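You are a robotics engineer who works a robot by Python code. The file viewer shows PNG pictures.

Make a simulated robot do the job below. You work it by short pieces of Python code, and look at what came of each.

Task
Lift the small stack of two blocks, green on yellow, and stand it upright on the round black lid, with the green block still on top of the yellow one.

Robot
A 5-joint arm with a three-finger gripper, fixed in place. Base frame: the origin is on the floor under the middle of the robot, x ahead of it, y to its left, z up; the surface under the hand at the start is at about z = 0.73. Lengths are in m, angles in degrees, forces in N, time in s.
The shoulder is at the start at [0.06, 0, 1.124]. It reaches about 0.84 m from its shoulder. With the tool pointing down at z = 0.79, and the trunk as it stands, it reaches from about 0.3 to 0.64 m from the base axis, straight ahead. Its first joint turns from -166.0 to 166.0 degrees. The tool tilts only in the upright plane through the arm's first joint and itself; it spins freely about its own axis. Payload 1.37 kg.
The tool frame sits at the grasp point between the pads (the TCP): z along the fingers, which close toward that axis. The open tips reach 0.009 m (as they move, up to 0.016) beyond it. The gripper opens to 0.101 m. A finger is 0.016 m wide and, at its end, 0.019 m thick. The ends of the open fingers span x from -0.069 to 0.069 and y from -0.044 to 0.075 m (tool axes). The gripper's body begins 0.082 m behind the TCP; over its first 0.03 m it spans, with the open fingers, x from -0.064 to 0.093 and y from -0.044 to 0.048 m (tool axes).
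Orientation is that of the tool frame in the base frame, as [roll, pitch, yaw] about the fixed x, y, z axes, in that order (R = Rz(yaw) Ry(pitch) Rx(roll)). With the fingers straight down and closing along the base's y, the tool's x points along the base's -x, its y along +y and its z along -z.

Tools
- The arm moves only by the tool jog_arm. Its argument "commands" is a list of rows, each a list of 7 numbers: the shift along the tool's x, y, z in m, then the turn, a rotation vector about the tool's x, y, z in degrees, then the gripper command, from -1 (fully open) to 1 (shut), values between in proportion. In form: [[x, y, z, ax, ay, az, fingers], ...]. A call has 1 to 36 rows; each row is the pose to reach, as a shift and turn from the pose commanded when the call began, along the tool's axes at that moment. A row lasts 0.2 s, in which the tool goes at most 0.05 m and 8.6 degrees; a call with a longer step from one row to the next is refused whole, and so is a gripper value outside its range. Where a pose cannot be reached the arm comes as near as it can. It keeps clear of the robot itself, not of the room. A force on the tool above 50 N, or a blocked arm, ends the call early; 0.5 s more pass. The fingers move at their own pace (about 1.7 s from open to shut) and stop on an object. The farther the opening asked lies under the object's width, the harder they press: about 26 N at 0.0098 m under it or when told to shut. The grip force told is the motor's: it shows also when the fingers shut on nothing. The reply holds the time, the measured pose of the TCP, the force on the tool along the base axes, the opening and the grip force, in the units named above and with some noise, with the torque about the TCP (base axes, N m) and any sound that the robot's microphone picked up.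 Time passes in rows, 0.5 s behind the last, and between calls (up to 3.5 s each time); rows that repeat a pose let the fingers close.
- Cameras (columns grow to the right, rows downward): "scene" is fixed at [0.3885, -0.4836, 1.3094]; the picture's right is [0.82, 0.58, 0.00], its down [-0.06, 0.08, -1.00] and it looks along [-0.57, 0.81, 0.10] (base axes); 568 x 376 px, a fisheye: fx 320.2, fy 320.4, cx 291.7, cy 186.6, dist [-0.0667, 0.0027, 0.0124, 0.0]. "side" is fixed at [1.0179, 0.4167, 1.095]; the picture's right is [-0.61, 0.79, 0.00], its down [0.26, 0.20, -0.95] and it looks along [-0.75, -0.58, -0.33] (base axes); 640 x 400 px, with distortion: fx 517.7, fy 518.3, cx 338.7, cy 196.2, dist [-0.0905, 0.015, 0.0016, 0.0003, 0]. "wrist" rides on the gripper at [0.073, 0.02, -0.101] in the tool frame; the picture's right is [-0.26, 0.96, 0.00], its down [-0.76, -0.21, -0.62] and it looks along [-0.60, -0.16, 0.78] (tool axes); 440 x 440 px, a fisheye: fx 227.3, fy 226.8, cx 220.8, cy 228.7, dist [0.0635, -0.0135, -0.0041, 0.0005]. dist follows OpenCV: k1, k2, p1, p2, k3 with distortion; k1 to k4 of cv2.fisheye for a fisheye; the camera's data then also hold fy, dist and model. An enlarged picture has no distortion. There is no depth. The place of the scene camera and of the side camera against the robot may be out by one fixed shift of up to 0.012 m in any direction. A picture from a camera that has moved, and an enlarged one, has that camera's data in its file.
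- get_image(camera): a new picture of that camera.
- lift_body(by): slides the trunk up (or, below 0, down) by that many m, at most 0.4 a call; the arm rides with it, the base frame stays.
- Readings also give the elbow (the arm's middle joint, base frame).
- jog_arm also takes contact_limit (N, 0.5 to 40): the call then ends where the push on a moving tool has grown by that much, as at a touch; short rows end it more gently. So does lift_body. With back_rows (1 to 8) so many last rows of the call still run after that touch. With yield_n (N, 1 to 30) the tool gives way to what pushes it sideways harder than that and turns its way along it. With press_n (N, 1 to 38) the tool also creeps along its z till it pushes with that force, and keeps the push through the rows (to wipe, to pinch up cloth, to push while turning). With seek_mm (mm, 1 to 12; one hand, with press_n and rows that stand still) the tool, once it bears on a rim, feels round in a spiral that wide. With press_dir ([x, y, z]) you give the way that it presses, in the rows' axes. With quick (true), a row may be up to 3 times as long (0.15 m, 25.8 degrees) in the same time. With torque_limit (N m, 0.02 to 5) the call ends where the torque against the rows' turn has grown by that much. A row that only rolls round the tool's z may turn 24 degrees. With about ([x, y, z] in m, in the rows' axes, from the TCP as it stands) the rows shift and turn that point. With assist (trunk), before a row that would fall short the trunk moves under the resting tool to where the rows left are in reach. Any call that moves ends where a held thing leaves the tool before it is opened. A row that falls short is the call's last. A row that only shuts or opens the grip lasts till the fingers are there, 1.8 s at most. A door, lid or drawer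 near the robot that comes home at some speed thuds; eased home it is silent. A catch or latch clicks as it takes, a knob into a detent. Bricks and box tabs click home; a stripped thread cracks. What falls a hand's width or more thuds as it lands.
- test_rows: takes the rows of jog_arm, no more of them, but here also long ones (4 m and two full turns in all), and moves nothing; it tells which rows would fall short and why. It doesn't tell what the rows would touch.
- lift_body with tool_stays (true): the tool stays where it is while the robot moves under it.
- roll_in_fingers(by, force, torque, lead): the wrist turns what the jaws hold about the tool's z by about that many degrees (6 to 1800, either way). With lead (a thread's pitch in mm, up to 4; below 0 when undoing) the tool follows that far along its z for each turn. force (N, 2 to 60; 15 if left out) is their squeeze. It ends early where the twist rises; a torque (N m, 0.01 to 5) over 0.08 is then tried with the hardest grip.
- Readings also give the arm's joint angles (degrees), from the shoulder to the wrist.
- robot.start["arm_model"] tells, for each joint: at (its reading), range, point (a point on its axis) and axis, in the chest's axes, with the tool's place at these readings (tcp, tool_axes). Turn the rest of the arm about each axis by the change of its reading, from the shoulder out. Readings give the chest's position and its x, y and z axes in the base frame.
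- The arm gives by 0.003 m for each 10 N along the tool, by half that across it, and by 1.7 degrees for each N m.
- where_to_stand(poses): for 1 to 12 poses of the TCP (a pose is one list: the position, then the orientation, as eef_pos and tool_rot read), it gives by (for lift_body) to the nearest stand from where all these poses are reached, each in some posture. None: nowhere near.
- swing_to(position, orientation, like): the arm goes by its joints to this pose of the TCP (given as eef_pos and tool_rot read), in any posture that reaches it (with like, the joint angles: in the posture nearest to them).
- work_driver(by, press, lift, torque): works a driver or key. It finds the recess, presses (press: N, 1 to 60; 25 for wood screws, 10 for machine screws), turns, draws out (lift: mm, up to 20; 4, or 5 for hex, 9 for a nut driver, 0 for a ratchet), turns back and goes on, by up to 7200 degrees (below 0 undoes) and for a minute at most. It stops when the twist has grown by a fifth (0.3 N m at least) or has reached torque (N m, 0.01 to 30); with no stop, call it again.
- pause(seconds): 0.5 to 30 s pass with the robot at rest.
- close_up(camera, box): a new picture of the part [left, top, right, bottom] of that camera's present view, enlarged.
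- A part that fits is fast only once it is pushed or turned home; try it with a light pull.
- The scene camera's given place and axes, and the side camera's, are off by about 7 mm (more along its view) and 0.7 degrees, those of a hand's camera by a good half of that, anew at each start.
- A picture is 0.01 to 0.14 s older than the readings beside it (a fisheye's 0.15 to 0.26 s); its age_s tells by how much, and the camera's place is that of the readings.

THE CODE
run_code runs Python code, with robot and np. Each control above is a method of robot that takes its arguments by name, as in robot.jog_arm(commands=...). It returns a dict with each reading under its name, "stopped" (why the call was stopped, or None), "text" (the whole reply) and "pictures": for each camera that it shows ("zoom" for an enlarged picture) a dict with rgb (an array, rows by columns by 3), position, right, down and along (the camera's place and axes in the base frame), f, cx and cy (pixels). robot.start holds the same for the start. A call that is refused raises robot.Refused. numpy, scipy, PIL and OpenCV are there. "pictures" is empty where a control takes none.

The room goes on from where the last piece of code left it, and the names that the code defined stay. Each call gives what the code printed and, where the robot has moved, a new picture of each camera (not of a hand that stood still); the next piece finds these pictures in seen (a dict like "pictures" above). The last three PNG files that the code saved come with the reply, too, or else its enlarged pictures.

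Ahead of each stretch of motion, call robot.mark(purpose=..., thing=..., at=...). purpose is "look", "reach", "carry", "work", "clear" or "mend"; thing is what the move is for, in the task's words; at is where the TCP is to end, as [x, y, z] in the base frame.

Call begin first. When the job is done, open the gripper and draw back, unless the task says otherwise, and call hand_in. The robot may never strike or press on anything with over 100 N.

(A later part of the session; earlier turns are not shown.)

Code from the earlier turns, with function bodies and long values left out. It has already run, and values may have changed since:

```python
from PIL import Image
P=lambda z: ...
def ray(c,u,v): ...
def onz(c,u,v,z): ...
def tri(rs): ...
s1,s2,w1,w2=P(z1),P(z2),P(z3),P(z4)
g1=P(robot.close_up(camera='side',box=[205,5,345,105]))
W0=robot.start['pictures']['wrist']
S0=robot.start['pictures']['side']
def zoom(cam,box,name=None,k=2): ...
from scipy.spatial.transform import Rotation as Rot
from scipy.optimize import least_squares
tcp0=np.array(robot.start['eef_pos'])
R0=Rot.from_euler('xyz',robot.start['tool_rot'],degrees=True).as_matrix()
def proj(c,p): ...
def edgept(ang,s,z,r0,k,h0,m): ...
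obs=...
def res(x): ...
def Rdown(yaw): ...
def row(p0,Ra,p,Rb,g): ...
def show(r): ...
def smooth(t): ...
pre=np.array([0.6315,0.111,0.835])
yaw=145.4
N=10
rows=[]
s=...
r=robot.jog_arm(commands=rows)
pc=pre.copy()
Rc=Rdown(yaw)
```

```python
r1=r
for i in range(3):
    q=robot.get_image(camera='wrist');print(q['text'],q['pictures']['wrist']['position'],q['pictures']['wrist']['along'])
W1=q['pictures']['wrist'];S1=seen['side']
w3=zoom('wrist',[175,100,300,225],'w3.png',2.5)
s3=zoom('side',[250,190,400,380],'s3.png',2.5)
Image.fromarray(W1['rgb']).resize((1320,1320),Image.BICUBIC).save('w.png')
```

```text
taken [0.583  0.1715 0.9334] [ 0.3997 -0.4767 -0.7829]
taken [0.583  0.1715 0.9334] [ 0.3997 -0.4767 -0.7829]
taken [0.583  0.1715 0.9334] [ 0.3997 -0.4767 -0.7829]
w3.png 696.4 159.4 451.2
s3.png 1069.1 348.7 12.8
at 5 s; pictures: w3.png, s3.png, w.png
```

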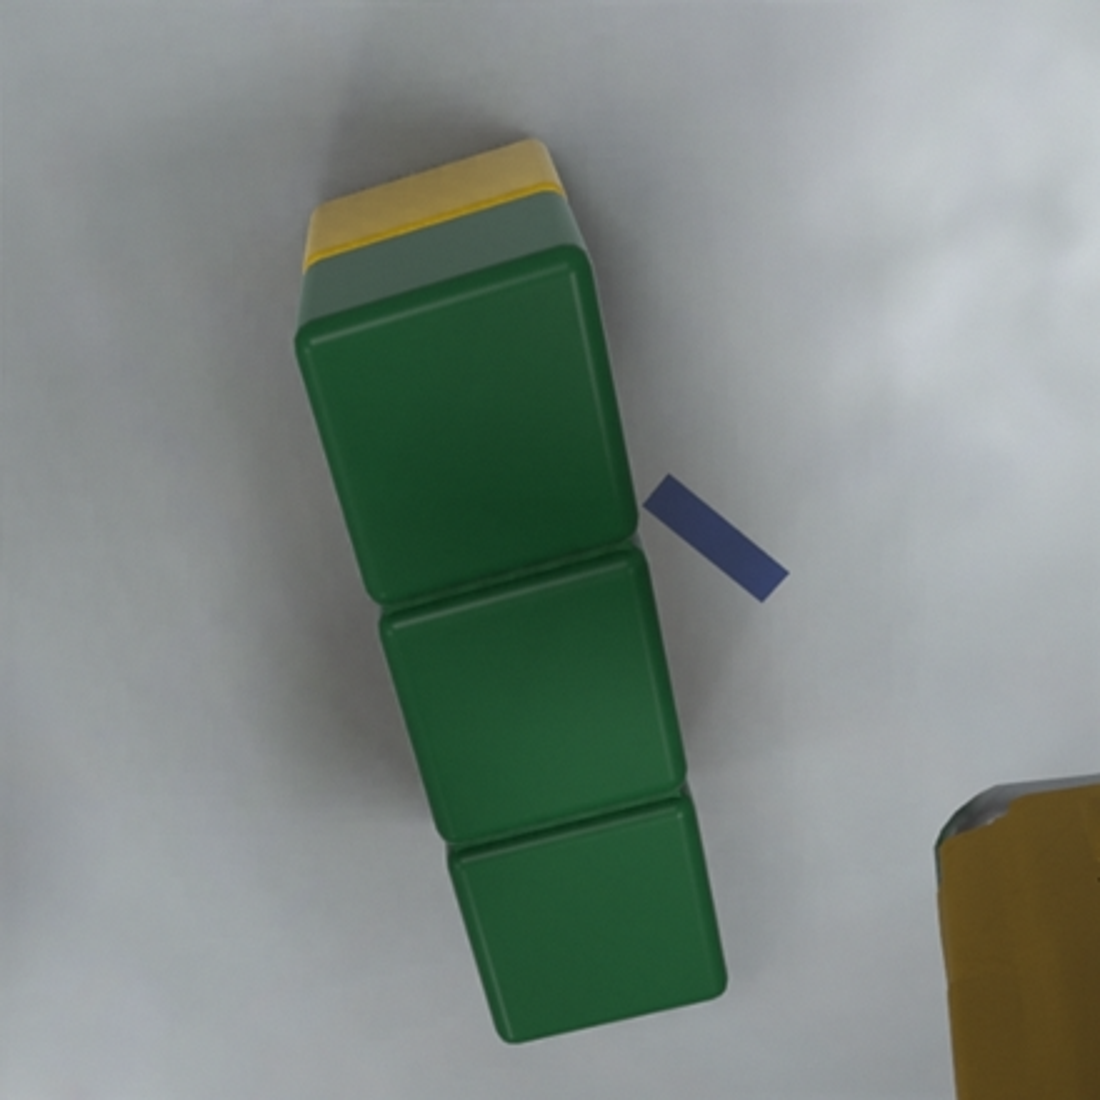

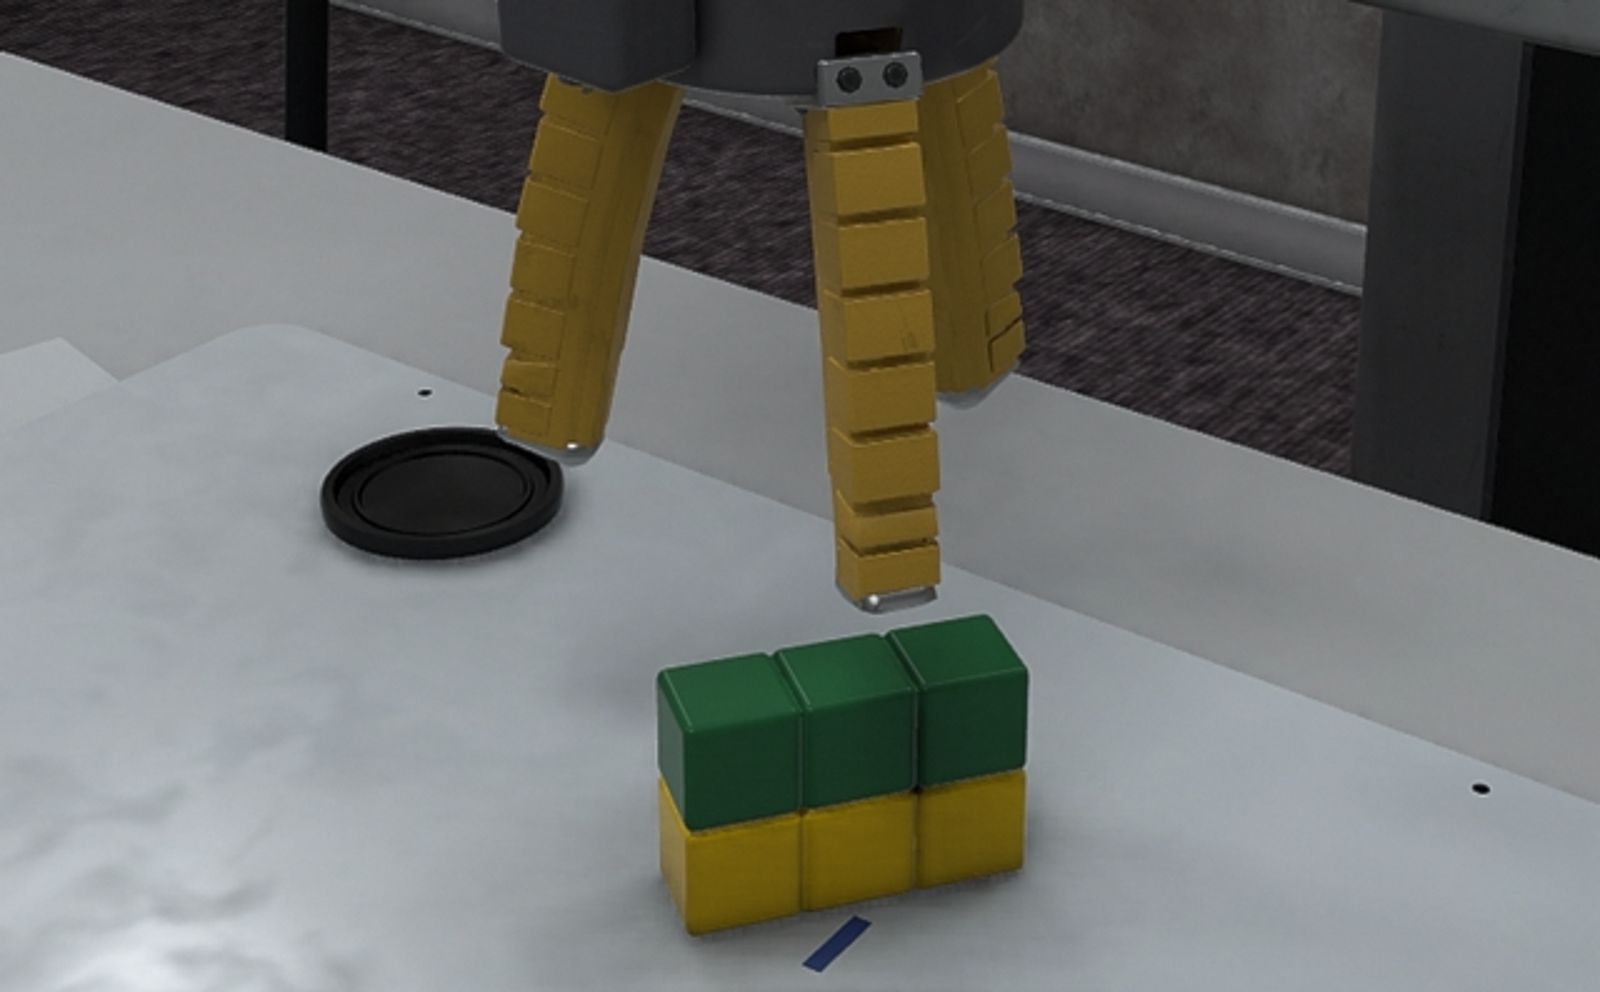

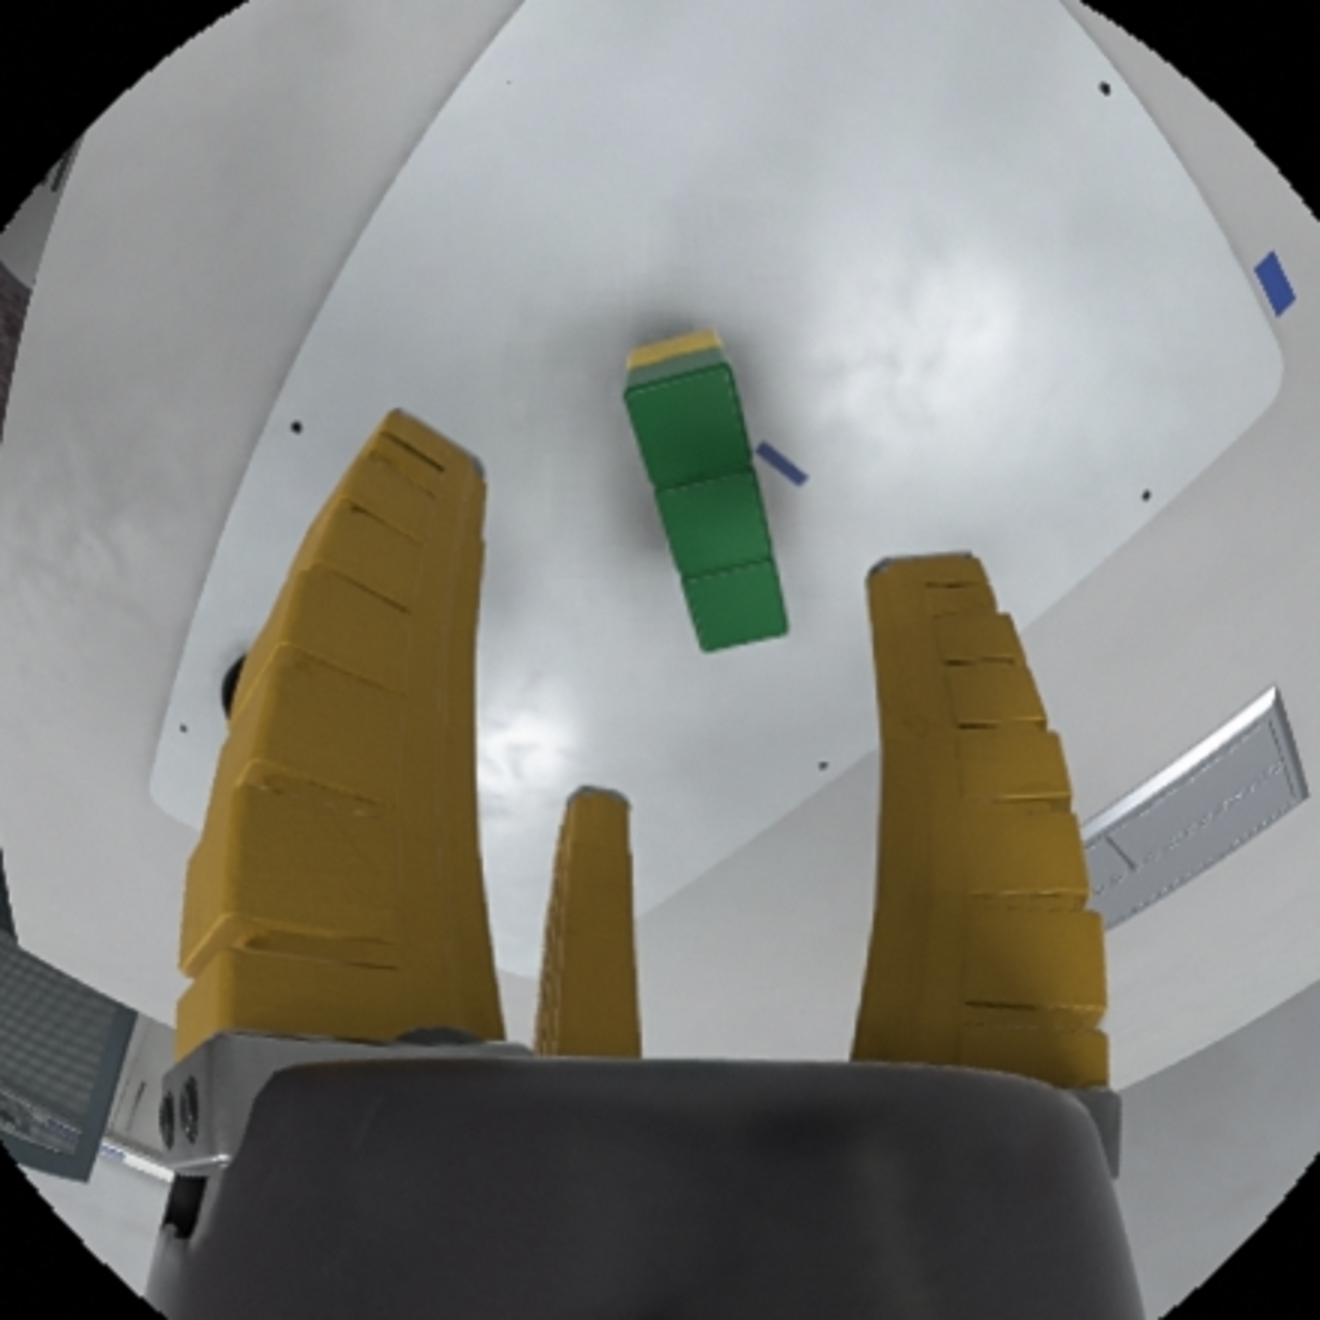

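```python
def sc(uv,k): return (np.array(uv,float)+.5)/k-.5
# observations: (view, cam, uv, point key)
O=[]
def add(view,c,k,d):
    for key,uv in d: O.append((view,ray(c,*sc(uv,k)),key,(0.5 if 'dist' in c else 1.5)/c['f']))
add('w0',W0,3,[('H1',(637,446)),('H2',(930,374)),('H3',(1177,335)),('H4',(734,746)),('H5',(588,646)),('H7',(1148,645)),('H8',(1244,491))])
add('w1',W1,3,[('H1',(184,729)),('H2',(296,427)),('H3',(509,82)),('H6',(823,765)),('H7',(1146,495)),('H8',(1105,88))])
add('s',S0,2.5,[('H4',(283,840)),('H5',(399,704)),('H6',(512,984))])
add('s',s2,1,[('H1',(305,72))]);add('s',s1,1,[('H2',(343,36)),('T1',(328.5,302.5)),('T2',(288.5,340.5))]);add('s',s3,2.5,[('H3',(1481,789))])
add('w1',w3,2.5,[('T1',(655.5,489.5)),('T2',(776.5,587.5))])
# block points in cube units (u along tool x, v along tool y, w up)
e=0.03
add('w1',w3,2.5,[((0.5,-0.5+e,2-e),(381,608)),((0.5,0.5-e,2-e),(638,538)),((-0.5,-0.5+e,2-e),(448,846)),((-0.5,0.5-e,2-e),(687,786)),((-1.5+e,-0.5+e,2-e),(505,1042)),((-1.5+e,0.5-e,2-e),(725,993)),((1.5-e,-0.5+e,2-e),(300,329)),((1.5-e,0.5-e,2-e),(582,250)),((1.5-e,-0.5+e,e),(315,208)),((1.5-e,0.5-e,e),(540,141))])
add('s',s1,1,[((-1.5+e,0.5-e,e),(198,315)),((1.5-e,0.5-e,e),(447,265)),((1.5-e,0.5-e,2-e),(452,114)),((1.5-e,-0.5+e,2-e),(421,73)),((-1.5+e,-0.5+e,2-e),(175,117)),((0.5,0.5-e,1),(367,205)),((-0.5,0.5-e,1),(281,221)),((0.5,-0.5+e,2-e),(344,89)),((-0.5,-0.5+e,2-e),(260,103))])
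add('w0',w1,1,[((1.5-e,0.5-e,2-e),(295,221)),((1.5-e,-0.5+e,e),(189,164)),((0.5,0.5-e,2-e),(249,273)),((0.5,-0.5+e,1),(177,235))])
keys=sorted({o[2] for o in O if isinstance(o[2],str)})
init={}
for v,(o,d),k,sg in O:
    if isinstance(k,str): init[k]=(o+d*(0.735-o[2])/d[2])[:2]
R1=Rot.from_euler('xyz',r1['tool_rot'],degrees=True).as_matrix()
RT={'w0':R0,'w1':R1}
def corr(x,view,o,d):
    if view=='s': return o+x[11:14],Rot.from_rotvec(x[14:17]).apply(d)
    R=RT[view];j=17 if view=='w0' else 23
    return o+R@x[5:8]+x[j:j+3],Rot.from_rotvec(R@x[8:11]+x[j+3:j+6]).apply(d)
def pt(x,k):
    if isinstance(k,str): i=29+2*keys.index(k);return np.array([x[i],x[i+1],x[2]])
    c,s=np.cos(x[3]),np.sin(x[3]);return x[:3]+x[4]*(k[0]*np.array([c,s,0])+k[1]*np.array([s,-c,0])+k[2]*np.array([0,0,1]))
def res(x):
    out=[]
    for v,(o,d),k,sg in O:
        o2,d2=corr(x,v,o,d);q=pt(x,k)-o2;out+=list(np.cross(q/np.linalg.norm(q),d2)/sg)
    out+=list(x[5:8]/0.0025)+list(x[8:11]/0.005)+list(x[11:14]/0.008)+list(x[14:17]/0.009)
    for j in (17,23): out+=list(x[j:j+3]/0.001)+list(x[j+3:j+6]/0.002)
    return np.array(out)
x0=np.r_[0.636,0.117,0.735,np.radians(145),0.025,np.zeros(24),np.concatenate([init[k] for k in keys])]
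sol=least_squares(res,x0,x_scale=0.001);X=sol.x
sd=np.sqrt(np.diag(np.linalg.inv(sol.jac.T@sol.jac)))
print(X[:5],np.degrees(X[3]),sd[:5]);print(X[5:11],X[11:17],X[17:29]);print(np.sqrt(np.mean(sol.fun**2)),np.abs(sol.fun).max())
for k in keys: print(k,pt(X,k))
print('lid',tri([corr(X,'s',*ray(s2,327,188)),corr(X,'w0',*ray(w2,*sc((438,474),2)))]))
```

```text
[0.6372 0.1282 0.7322 2.5413 0.0248] 145.6072027737313 [0.0021 0.0022 0.003  0.0054 0.0002]
[ 0.0008  0.0015 -0.0027 -0.0019  0.0099  0.0038] [-0.0092  0.012  -0.0277 -0.0174  0.0196  0.0111] [-0.0007 -0.0004 -0.0009 -0.0003 -0.0041  0.0049  0.0008  0.0002  0.0013
  0.0037  0.0044 -0.0056]
3.649771091731548 21.87555675551569
H1 [ 0.5299 -0.1144  0.7322]
H2 [0.5261 0.0545 0.7322]
H3 [0.5211 0.191  0.7322]
H4 [ 0.7654 -0.1047  0.7322]
H5 [ 0.6505 -0.1814  0.7322]
H6 [0.7615 0.0639 0.7322]
H7 [0.7606 0.2289 0.7322]
H8 [0.6418 0.2994 0.7322]
T1 [0.6469 0.1414 0.7322]
T2 [0.666  0.1428 0.7322]
lid (array([ 0.5742, -0.0597,  0.7377]), [np.float64(0.0003188752001429431), np.float64(0.0003188752001428602)])
at 5 s; pictures: none, as the robot has not moved
```

```python
O=[o for o in O if not(o[0]=='w1' and o[2]=='H3')]
sol=least_squares(res,x0,x_scale=0.001);X=sol.x
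sd=np.sqrt(np.diag(np.linalg.inv(sol.jac.T@sol.jac)))
print(X[:5],np.degrees(X[3]),sd[:5]);print(X[5:11],X[11:17],X[17:29]);print(np.sqrt(np.mean(sol.fun**2)),np.abs(sol.fun).max())
for k in keys: print(k,pt(X,k))
print('lid',tri([corr(X,'s',*ray(s2,327,188)),corr(X,'w0',*ray(w2,*sc((438,474),2)))]))
print('stack in tool',R1.T@(X[:3]-np.array(r1['eef_pos'])-X[23:26]))
print(W1['position'],np.array(r1['eef_pos'])+R1@np.array([0.073,0.02,-0.101]), W0['position'],tcp0+R0@np.array([0.073,0.02,-0.101]))
print(r1.keys())
```

```text
[0.6396 0.1269 0.7349 2.5446 0.0248] 145.79385352527507 [0.0021 0.0022 0.003  0.0054 0.0002]
[-0.001   0.0006 -0.0007 -0.0072 -0.002  -0.0032] [ 0.0037  0.0073 -0.0072  0.0017  0.0086 -0.0033] [-0.0003  0.0003 -0.      0.0008  0.0001  0.0004  0.0002 -0.0005  0.0001
  0.0001 -0.0005  0.0001]
0.43725040241804597 1.4400127285480808
H1 [ 0.5358 -0.11    0.7349]
H2 [0.5314 0.056  0.7349]
H3 [0.5271 0.2215 0.7349]
H4 [ 0.7713 -0.1043  0.7349]
H5 [ 0.6554 -0.1783  0.7349]
H6 [0.7668 0.062  0.7349]
H7 [0.7617 0.2273 0.7349]
H8 [0.6428 0.2941 0.7349]
T1 [0.6498 0.1402 0.7349]
T2 [0.6689 0.1415 0.7349]
lid (array([ 0.5784, -0.0574,  0.74  ]), [np.float64(0.0005185136919744081), np.float64(0.0005185136919744674)])
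stack in tool [0.0007 0.0147 0.0978]
[0.583  0.1715 0.9334] [0.5831 0.1727 0.9337] [ 0.4212 -0.068   1.0998] [ 0.4207 -0.0664  1.0992]
dict_keys(['stopped', 'text', 'time_s', 'eef_pos', 'tool_rot', 'contact_force', 'torque', 'grip_width', 'gripper_force', 'joint angles', 'elbow', "joints allow a turn about the tool's z of", 'trunk travel left (down, up)', 'chest position', 'chest axes', 'pictures'])
at 5 s; pictures: none, as the robot has not moved
```

```python
pc=np.array([0.6318,0.1136,0.8325]);Rc=Rdown(145.6)
yaw=145.8;Rg=Rdown(yaw)
grasp=np.array([X[0],X[1],0.757])-0.0075*Rg[:,1]
print(grasp)
robot.mark(purpose='reach',thing='yellow block of the stack',at=grasp.tolist())
N=8;rows=[]
for i in range(1,N+1):
    t=i/N
    p=pc+(grasp-pc)*smooth(min(1,t*1.8));p[2]=pc[2]+(grasp[2]-pc[2])*smooth(t)
    rows.append(row(pc,Rc,p,Rg,-0.58))
print(robot.test_rows(commands=rows)['text'])
r2=robot.jog_arm(commands=rows);show(r2)
pc=grasp.copy();Rc=Rg
w4=zoom('wrist',[110,100,340,330],'w4.png',2.5)
s4=zoom('side',[255,270,400,395],'s4.png',2.5)
```

```text
[0.6353 0.1207 0.757 ]
every row is in reach
time_s: 6.7
eef_pos: [0.6357, 0.1184, 0.7574]
tool_rot: [-179.8, -0.1, 145.6]
contact_force: [-0.4, 0.9, -0.6]
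torque: [-0.01, 0.01, 0.02]
grip_width: 0.0782
gripper_force: 1.9
joint angles: [-11.6, 75.3, 0.0, 40.5, 0.0, 64.3, 46.0]
elbow: [0.3868, 0.067, 1.0756]
joints allow a turn about the tool's z of: [120.0, -210.0]
trunk travel left (down, up): [-0.423, 0.167]
chest position: [0.0014, 0.0009, 1.0245]
chest axes: [[1.0, 0.0, -0.0006], [0.0, 1.0, -0.001], [0.0006, 0.001, 1.0]]
w4.png 363.3 210.2 250.4
s4.png 1610.1 355.4 -229.5
at 7 s; pictures: scene, wrist, side, w4.png, s4.png
```

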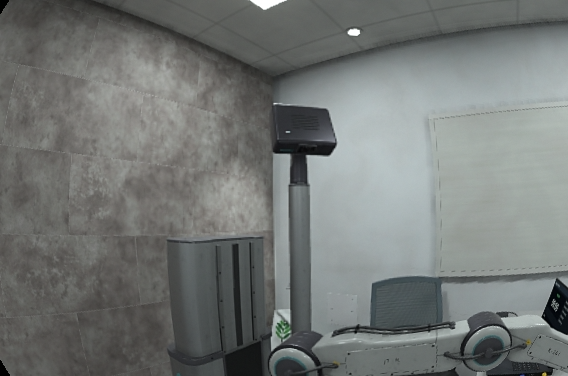

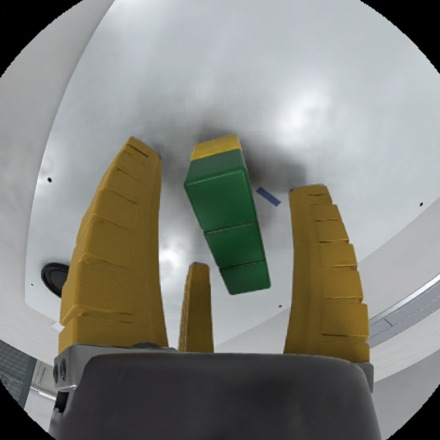

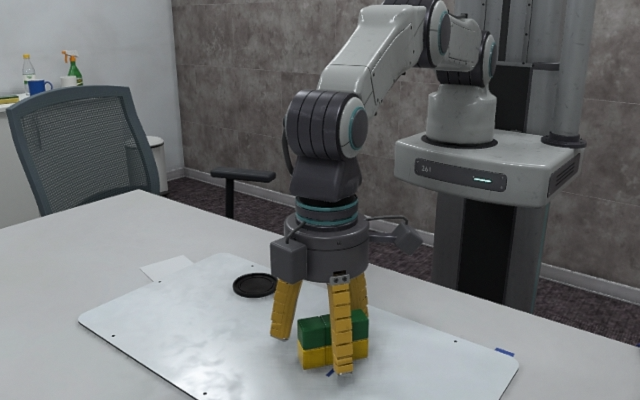

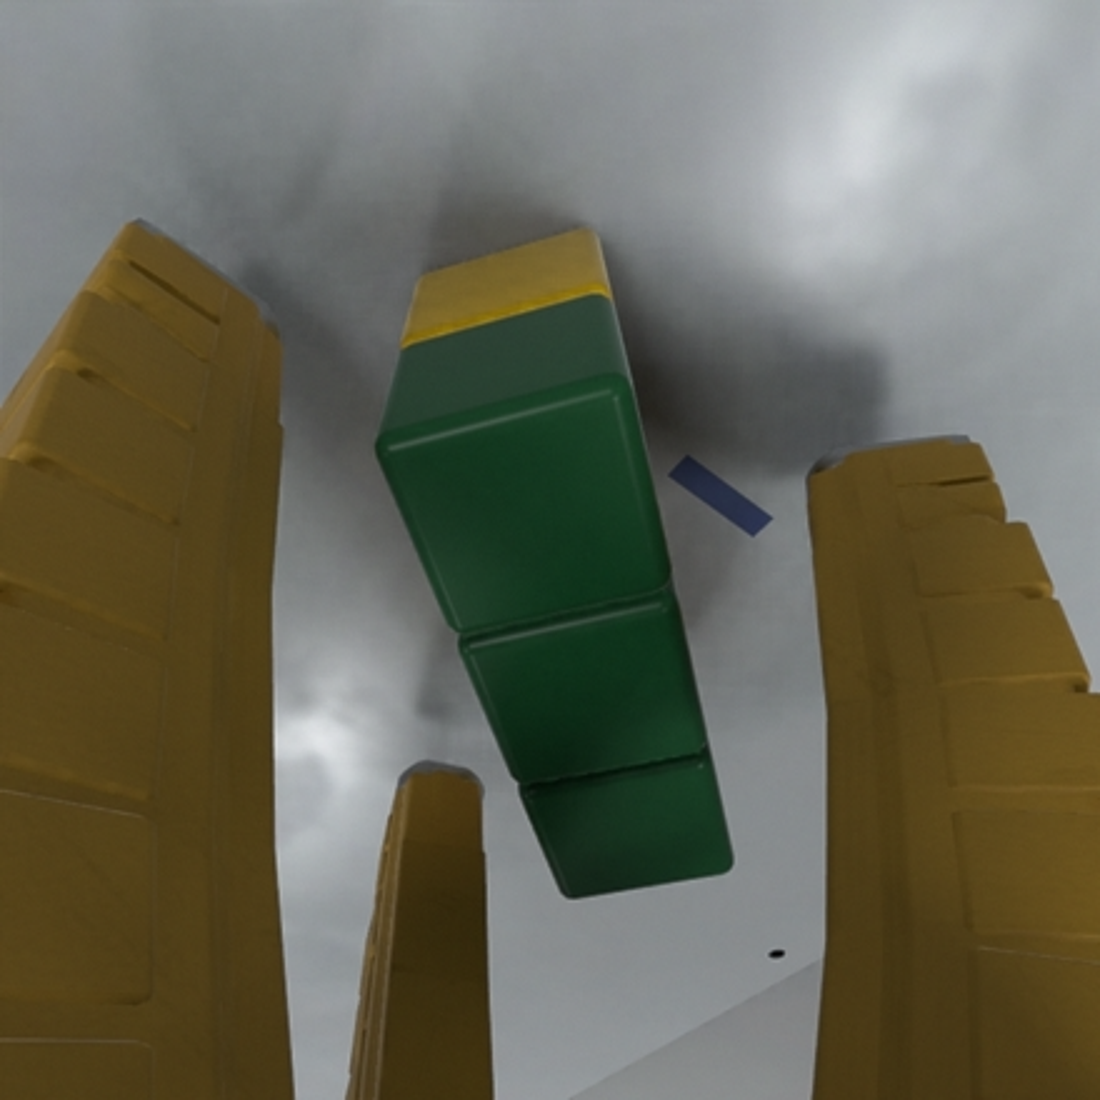

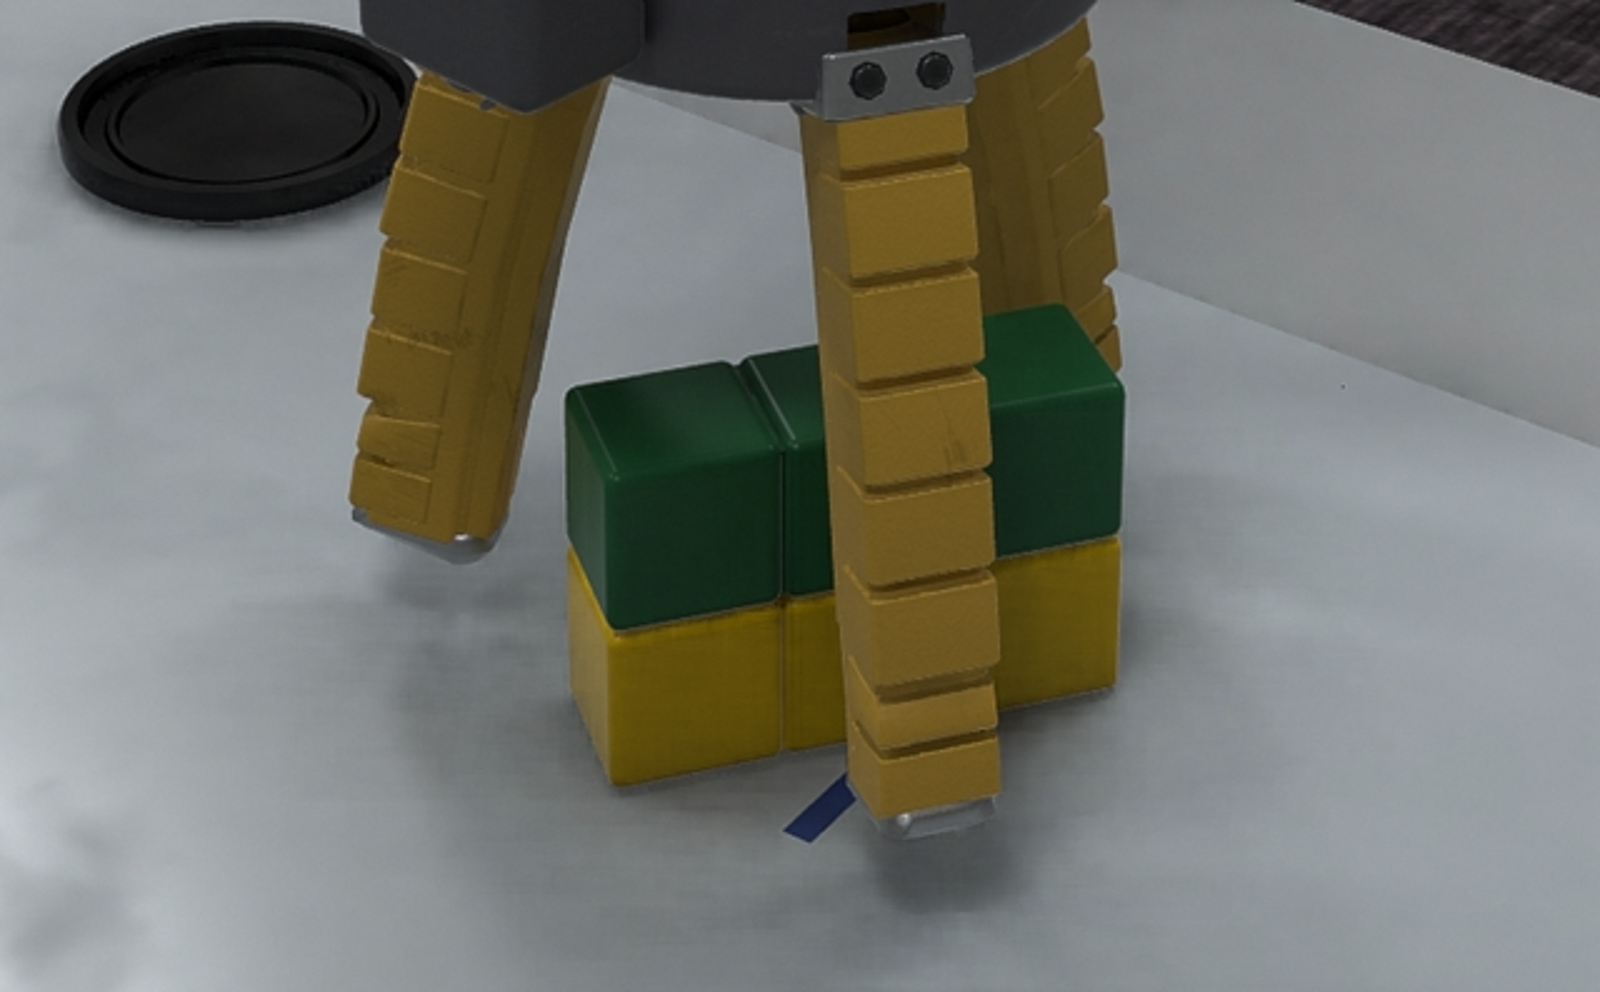

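```python
for a,b in [((968,436),(997,818)),((432,760),(465,562))]:
    p,e_=tri([corr(X,'w1',*ray(w4,*sc(a,2.5))),corr(X,'s',*ray(s4,*sc(b,2.5)))]);print(p,e_,'rel. stack base, tool axes',Rg.T@(p-X[:3]))
print(w4['position']-Rg@np.array([0.073,0.02,-0.101]))
for uv in [(459,637),(671,583),(520,785),(707,746)]:
    o,d=corr(X,'w1',*ray(w4,*sc(uv,2.5)));p=o+d*(X[2]+1.97*X[4]-o[2])/d[2];print(Rg.T@(p-X[:3]))
```

```text
[0.6673 0.173  0.7521] [np.float64(0.0002892585783531837), np.float64(0.000289258578353129)] rel. stack base, tool axes [ 0.0029  0.0537 -0.0172]
[0.6567 0.0694 0.7414] [np.float64(0.0003620920962355439), np.float64(0.00036209209623553555)] rel. stack base, tool axes [-0.0465 -0.038  -0.0065]
[0.6358 0.1192 0.7585]
[ 0.0123 -0.0113 -0.0489]
[ 0.0133  0.0121 -0.0489]
[-0.0124 -0.0113 -0.0489]
[-0.0117  0.0122 -0.0489]
at 7 s; pictures: none, as the robot has not moved
```

```python
robot.mark(purpose='reach',thing='yellow block of the stack',at=grasp.tolist())
gs=[-0.36,-0.15,0.02,0.14,0.24,0.33,0.42,0.42]
r3=robot.jog_arm(commands=[[0,0,0,0,0,0,g] for g in gs]);show(r3)
w5=zoom('wrist',[110,100,340,330],'w5.png',2.5)
s5=zoom('side',[255,270,400,395],'s5.png',2.5)
```

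```text
time_s: 10.1
eef_pos: [0.6375, 0.1188, 0.7589]
tool_rot: [-179.9, 0.0, 145.6]
contact_force: [0.4, 1.2, 2.1]
mean force: [0.04, 0.11, 0.63]
torque: [0.01, -0.01, 0.01]
grip_width: 0.0324
gripper_force: 14.0
joint angles: [-11.6, 75.1, 0.0, 40.8, 0.0, 64.1, 46.0]
elbow: [0.3862, 0.0669, 1.0791]
joints allow a turn about the tool's z of: [120.0, -210.0]
trunk travel left (down, up): [-0.423, 0.167]
chest position: [0.0012, 0.0009, 1.0245]
chest axes: [[1.0, 0.0001, -0.0004], [-0.0001, 1.0, -0.0011], [0.0004, 0.0011, 1.0]]
w5.png 363.3 210.2 250.4
s5.png 1610.1 355.4 -229.5
at 10 s; pictures: scene, wrist, side, w5.png, s5.png
```

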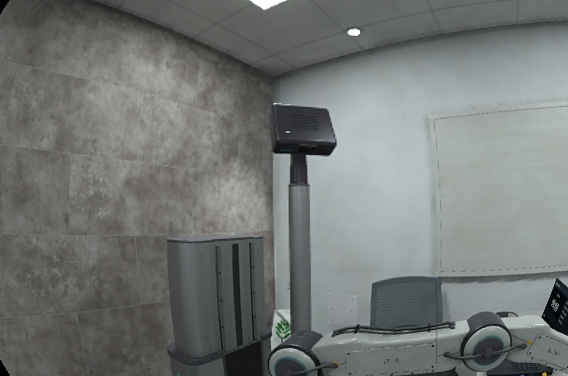

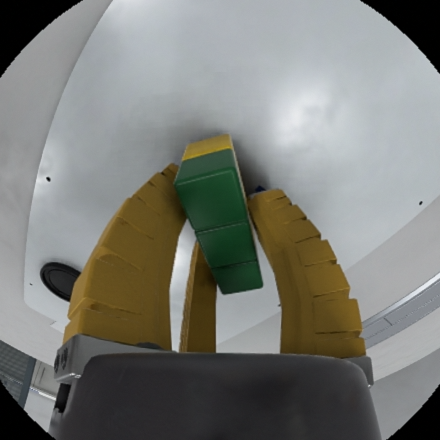

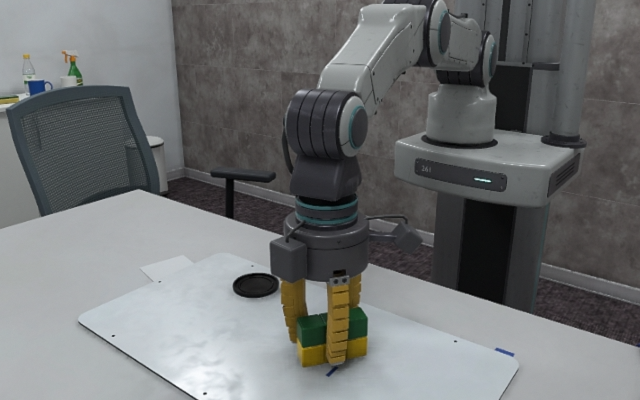

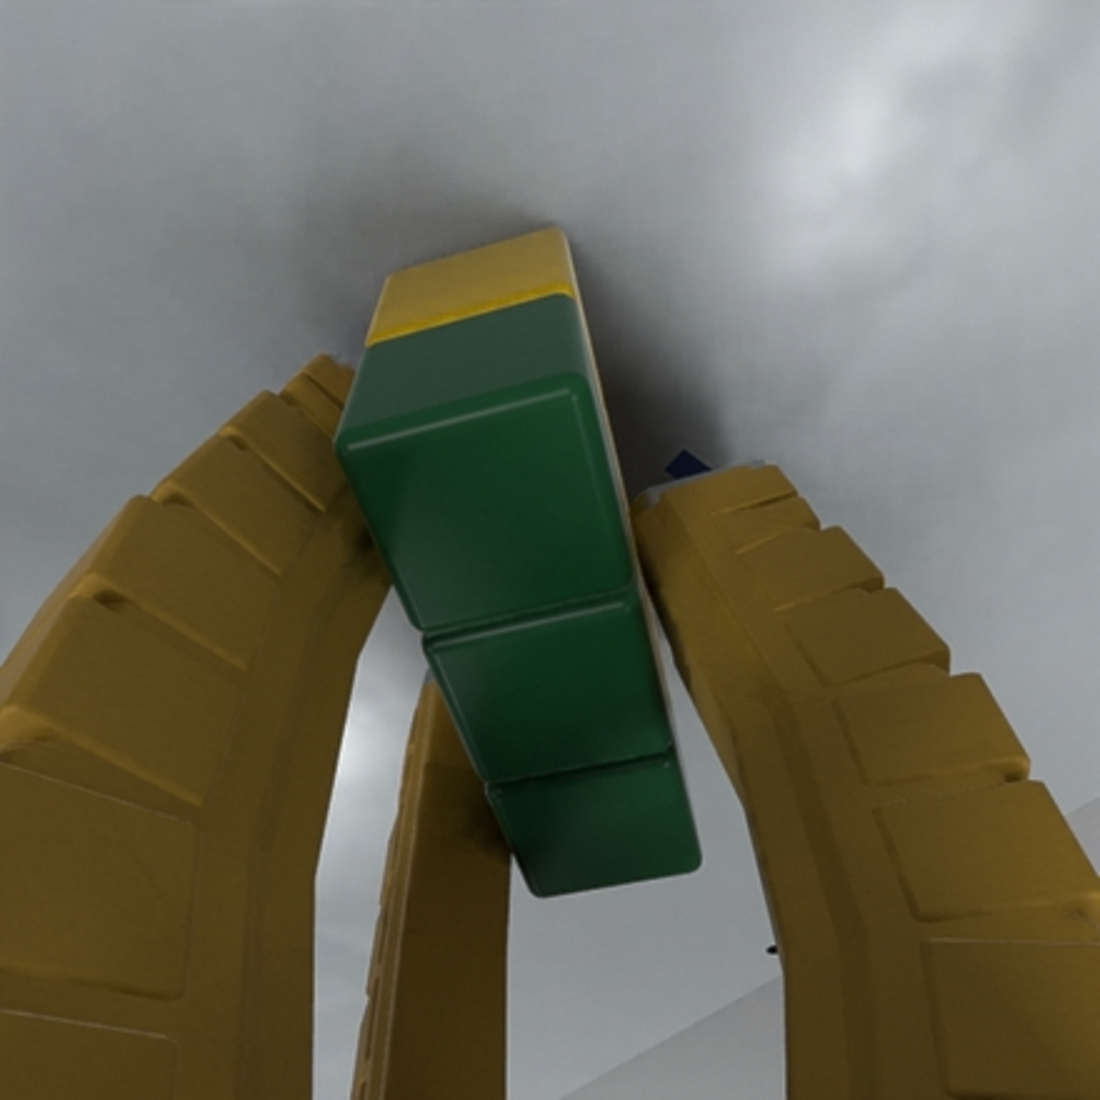

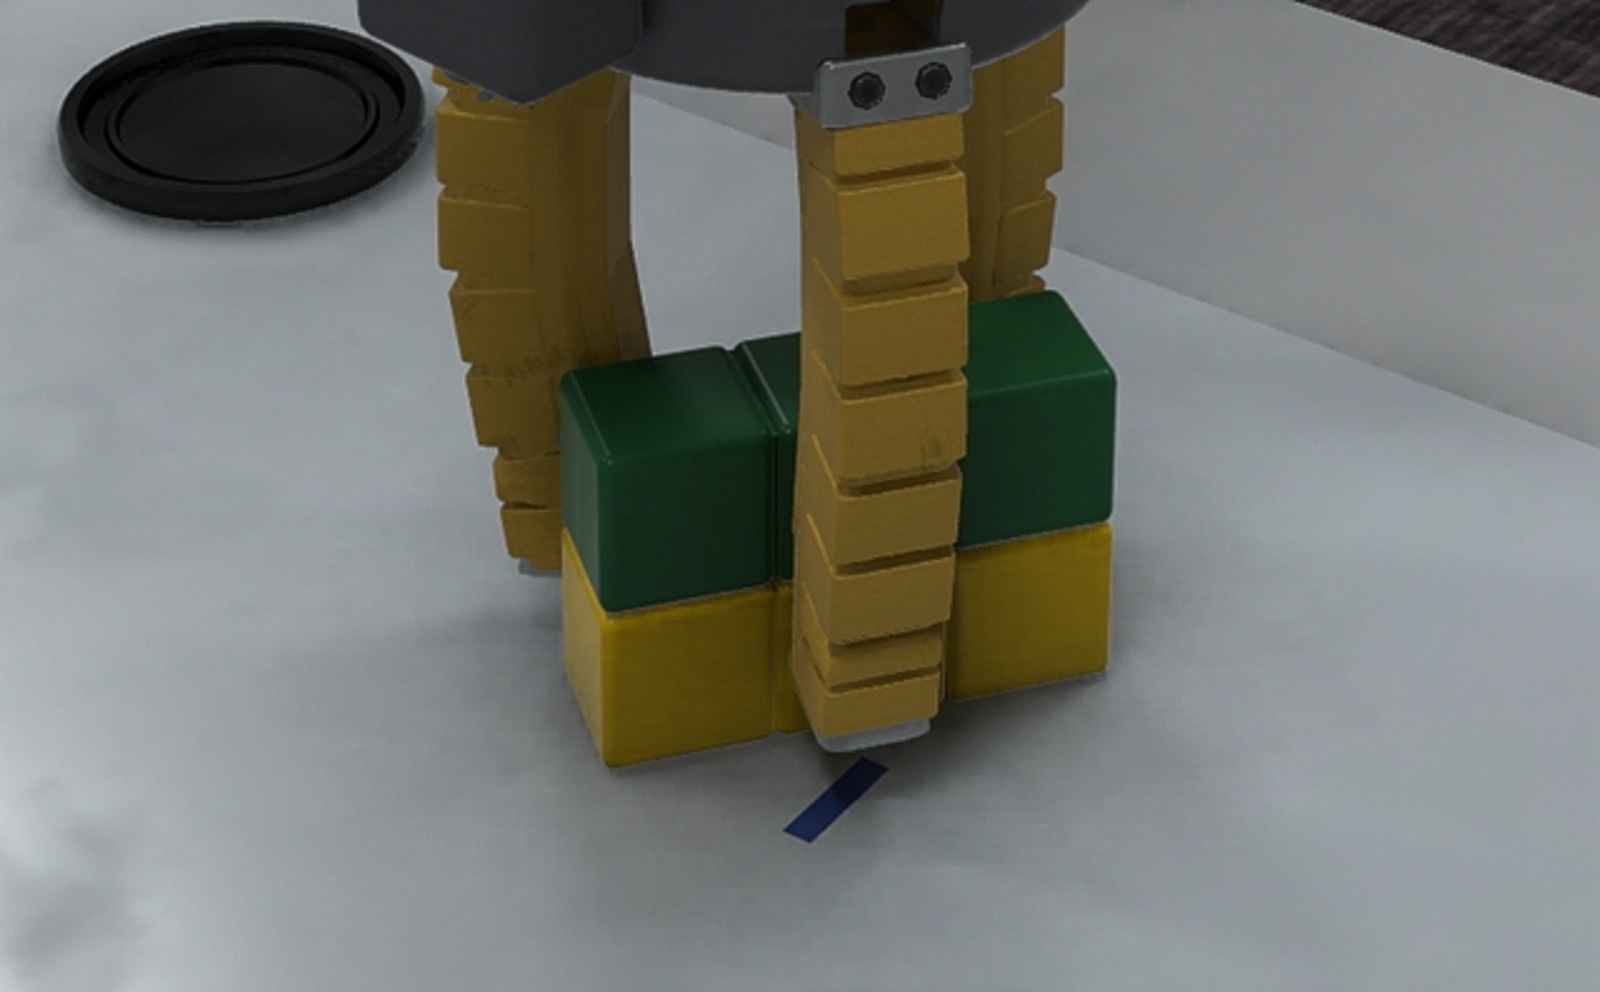

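```python
def mj(t): return t**3*(10-15*t+6*t*t)
G=0.42
pc=np.array([0.6359,0.1190,0.7583]);Rc=Rdown(145.65)
up=pc+[0,0,0.04]
robot.mark(purpose='carry',thing='stack of two blocks',at=up.tolist())
N=6
r4=robot.jog_arm(commands=[row(pc,Rc,pc+(up-pc)*smooth(i/N),Rc,G) for i in range(1,N+1)]);show(r4)
pc=up.copy()
w6=zoom('wrist',[110,100,340,330],'w6.png',2.5)
s6=zoom('side',[220,240,400,385],'s6.png',2.5)
w7=zoom('wrist',[25,210,105,290],'w7.png',2.5)
print(w6['position']-Rc@np.array([0.073,0.02,-0.101]))
```

```text
time_s: 11.6
eef_pos: [0.6344, 0.1166, 0.7974]
tool_rot: [-179.9, -0.1, 145.6]
contact_force: [0.6, -0.1, -0.8]
torque: [0.0, 0.01, 0.01]
grip_width: 0.0321
gripper_force: 13.3
joint angles: [-11.4, 70.6, 0.0, 42.3, 0.0, 67.1, 45.8]
elbow: [0.3839, 0.0667, 1.103]
joints allow a turn about the tool's z of: [120.0, -210.0]
trunk travel left (down, up): [-0.423, 0.167]
chest position: [0.0014, 0.0009, 1.0245]
chest axes: [[1.0, 0.0, -0.0006], [0.0, 1.0, -0.001], [0.0006, 0.001, 1.0]]
w6.png 363.3 210.2 250.4
s6.png 1391.5 398.6 -117.8
w7.png 759.5 857.3 125.0
[0.6355 0.1176 0.798 ]
at 12 s; pictures: scene, wrist, side, w6.png, s6.png, w7.png
```

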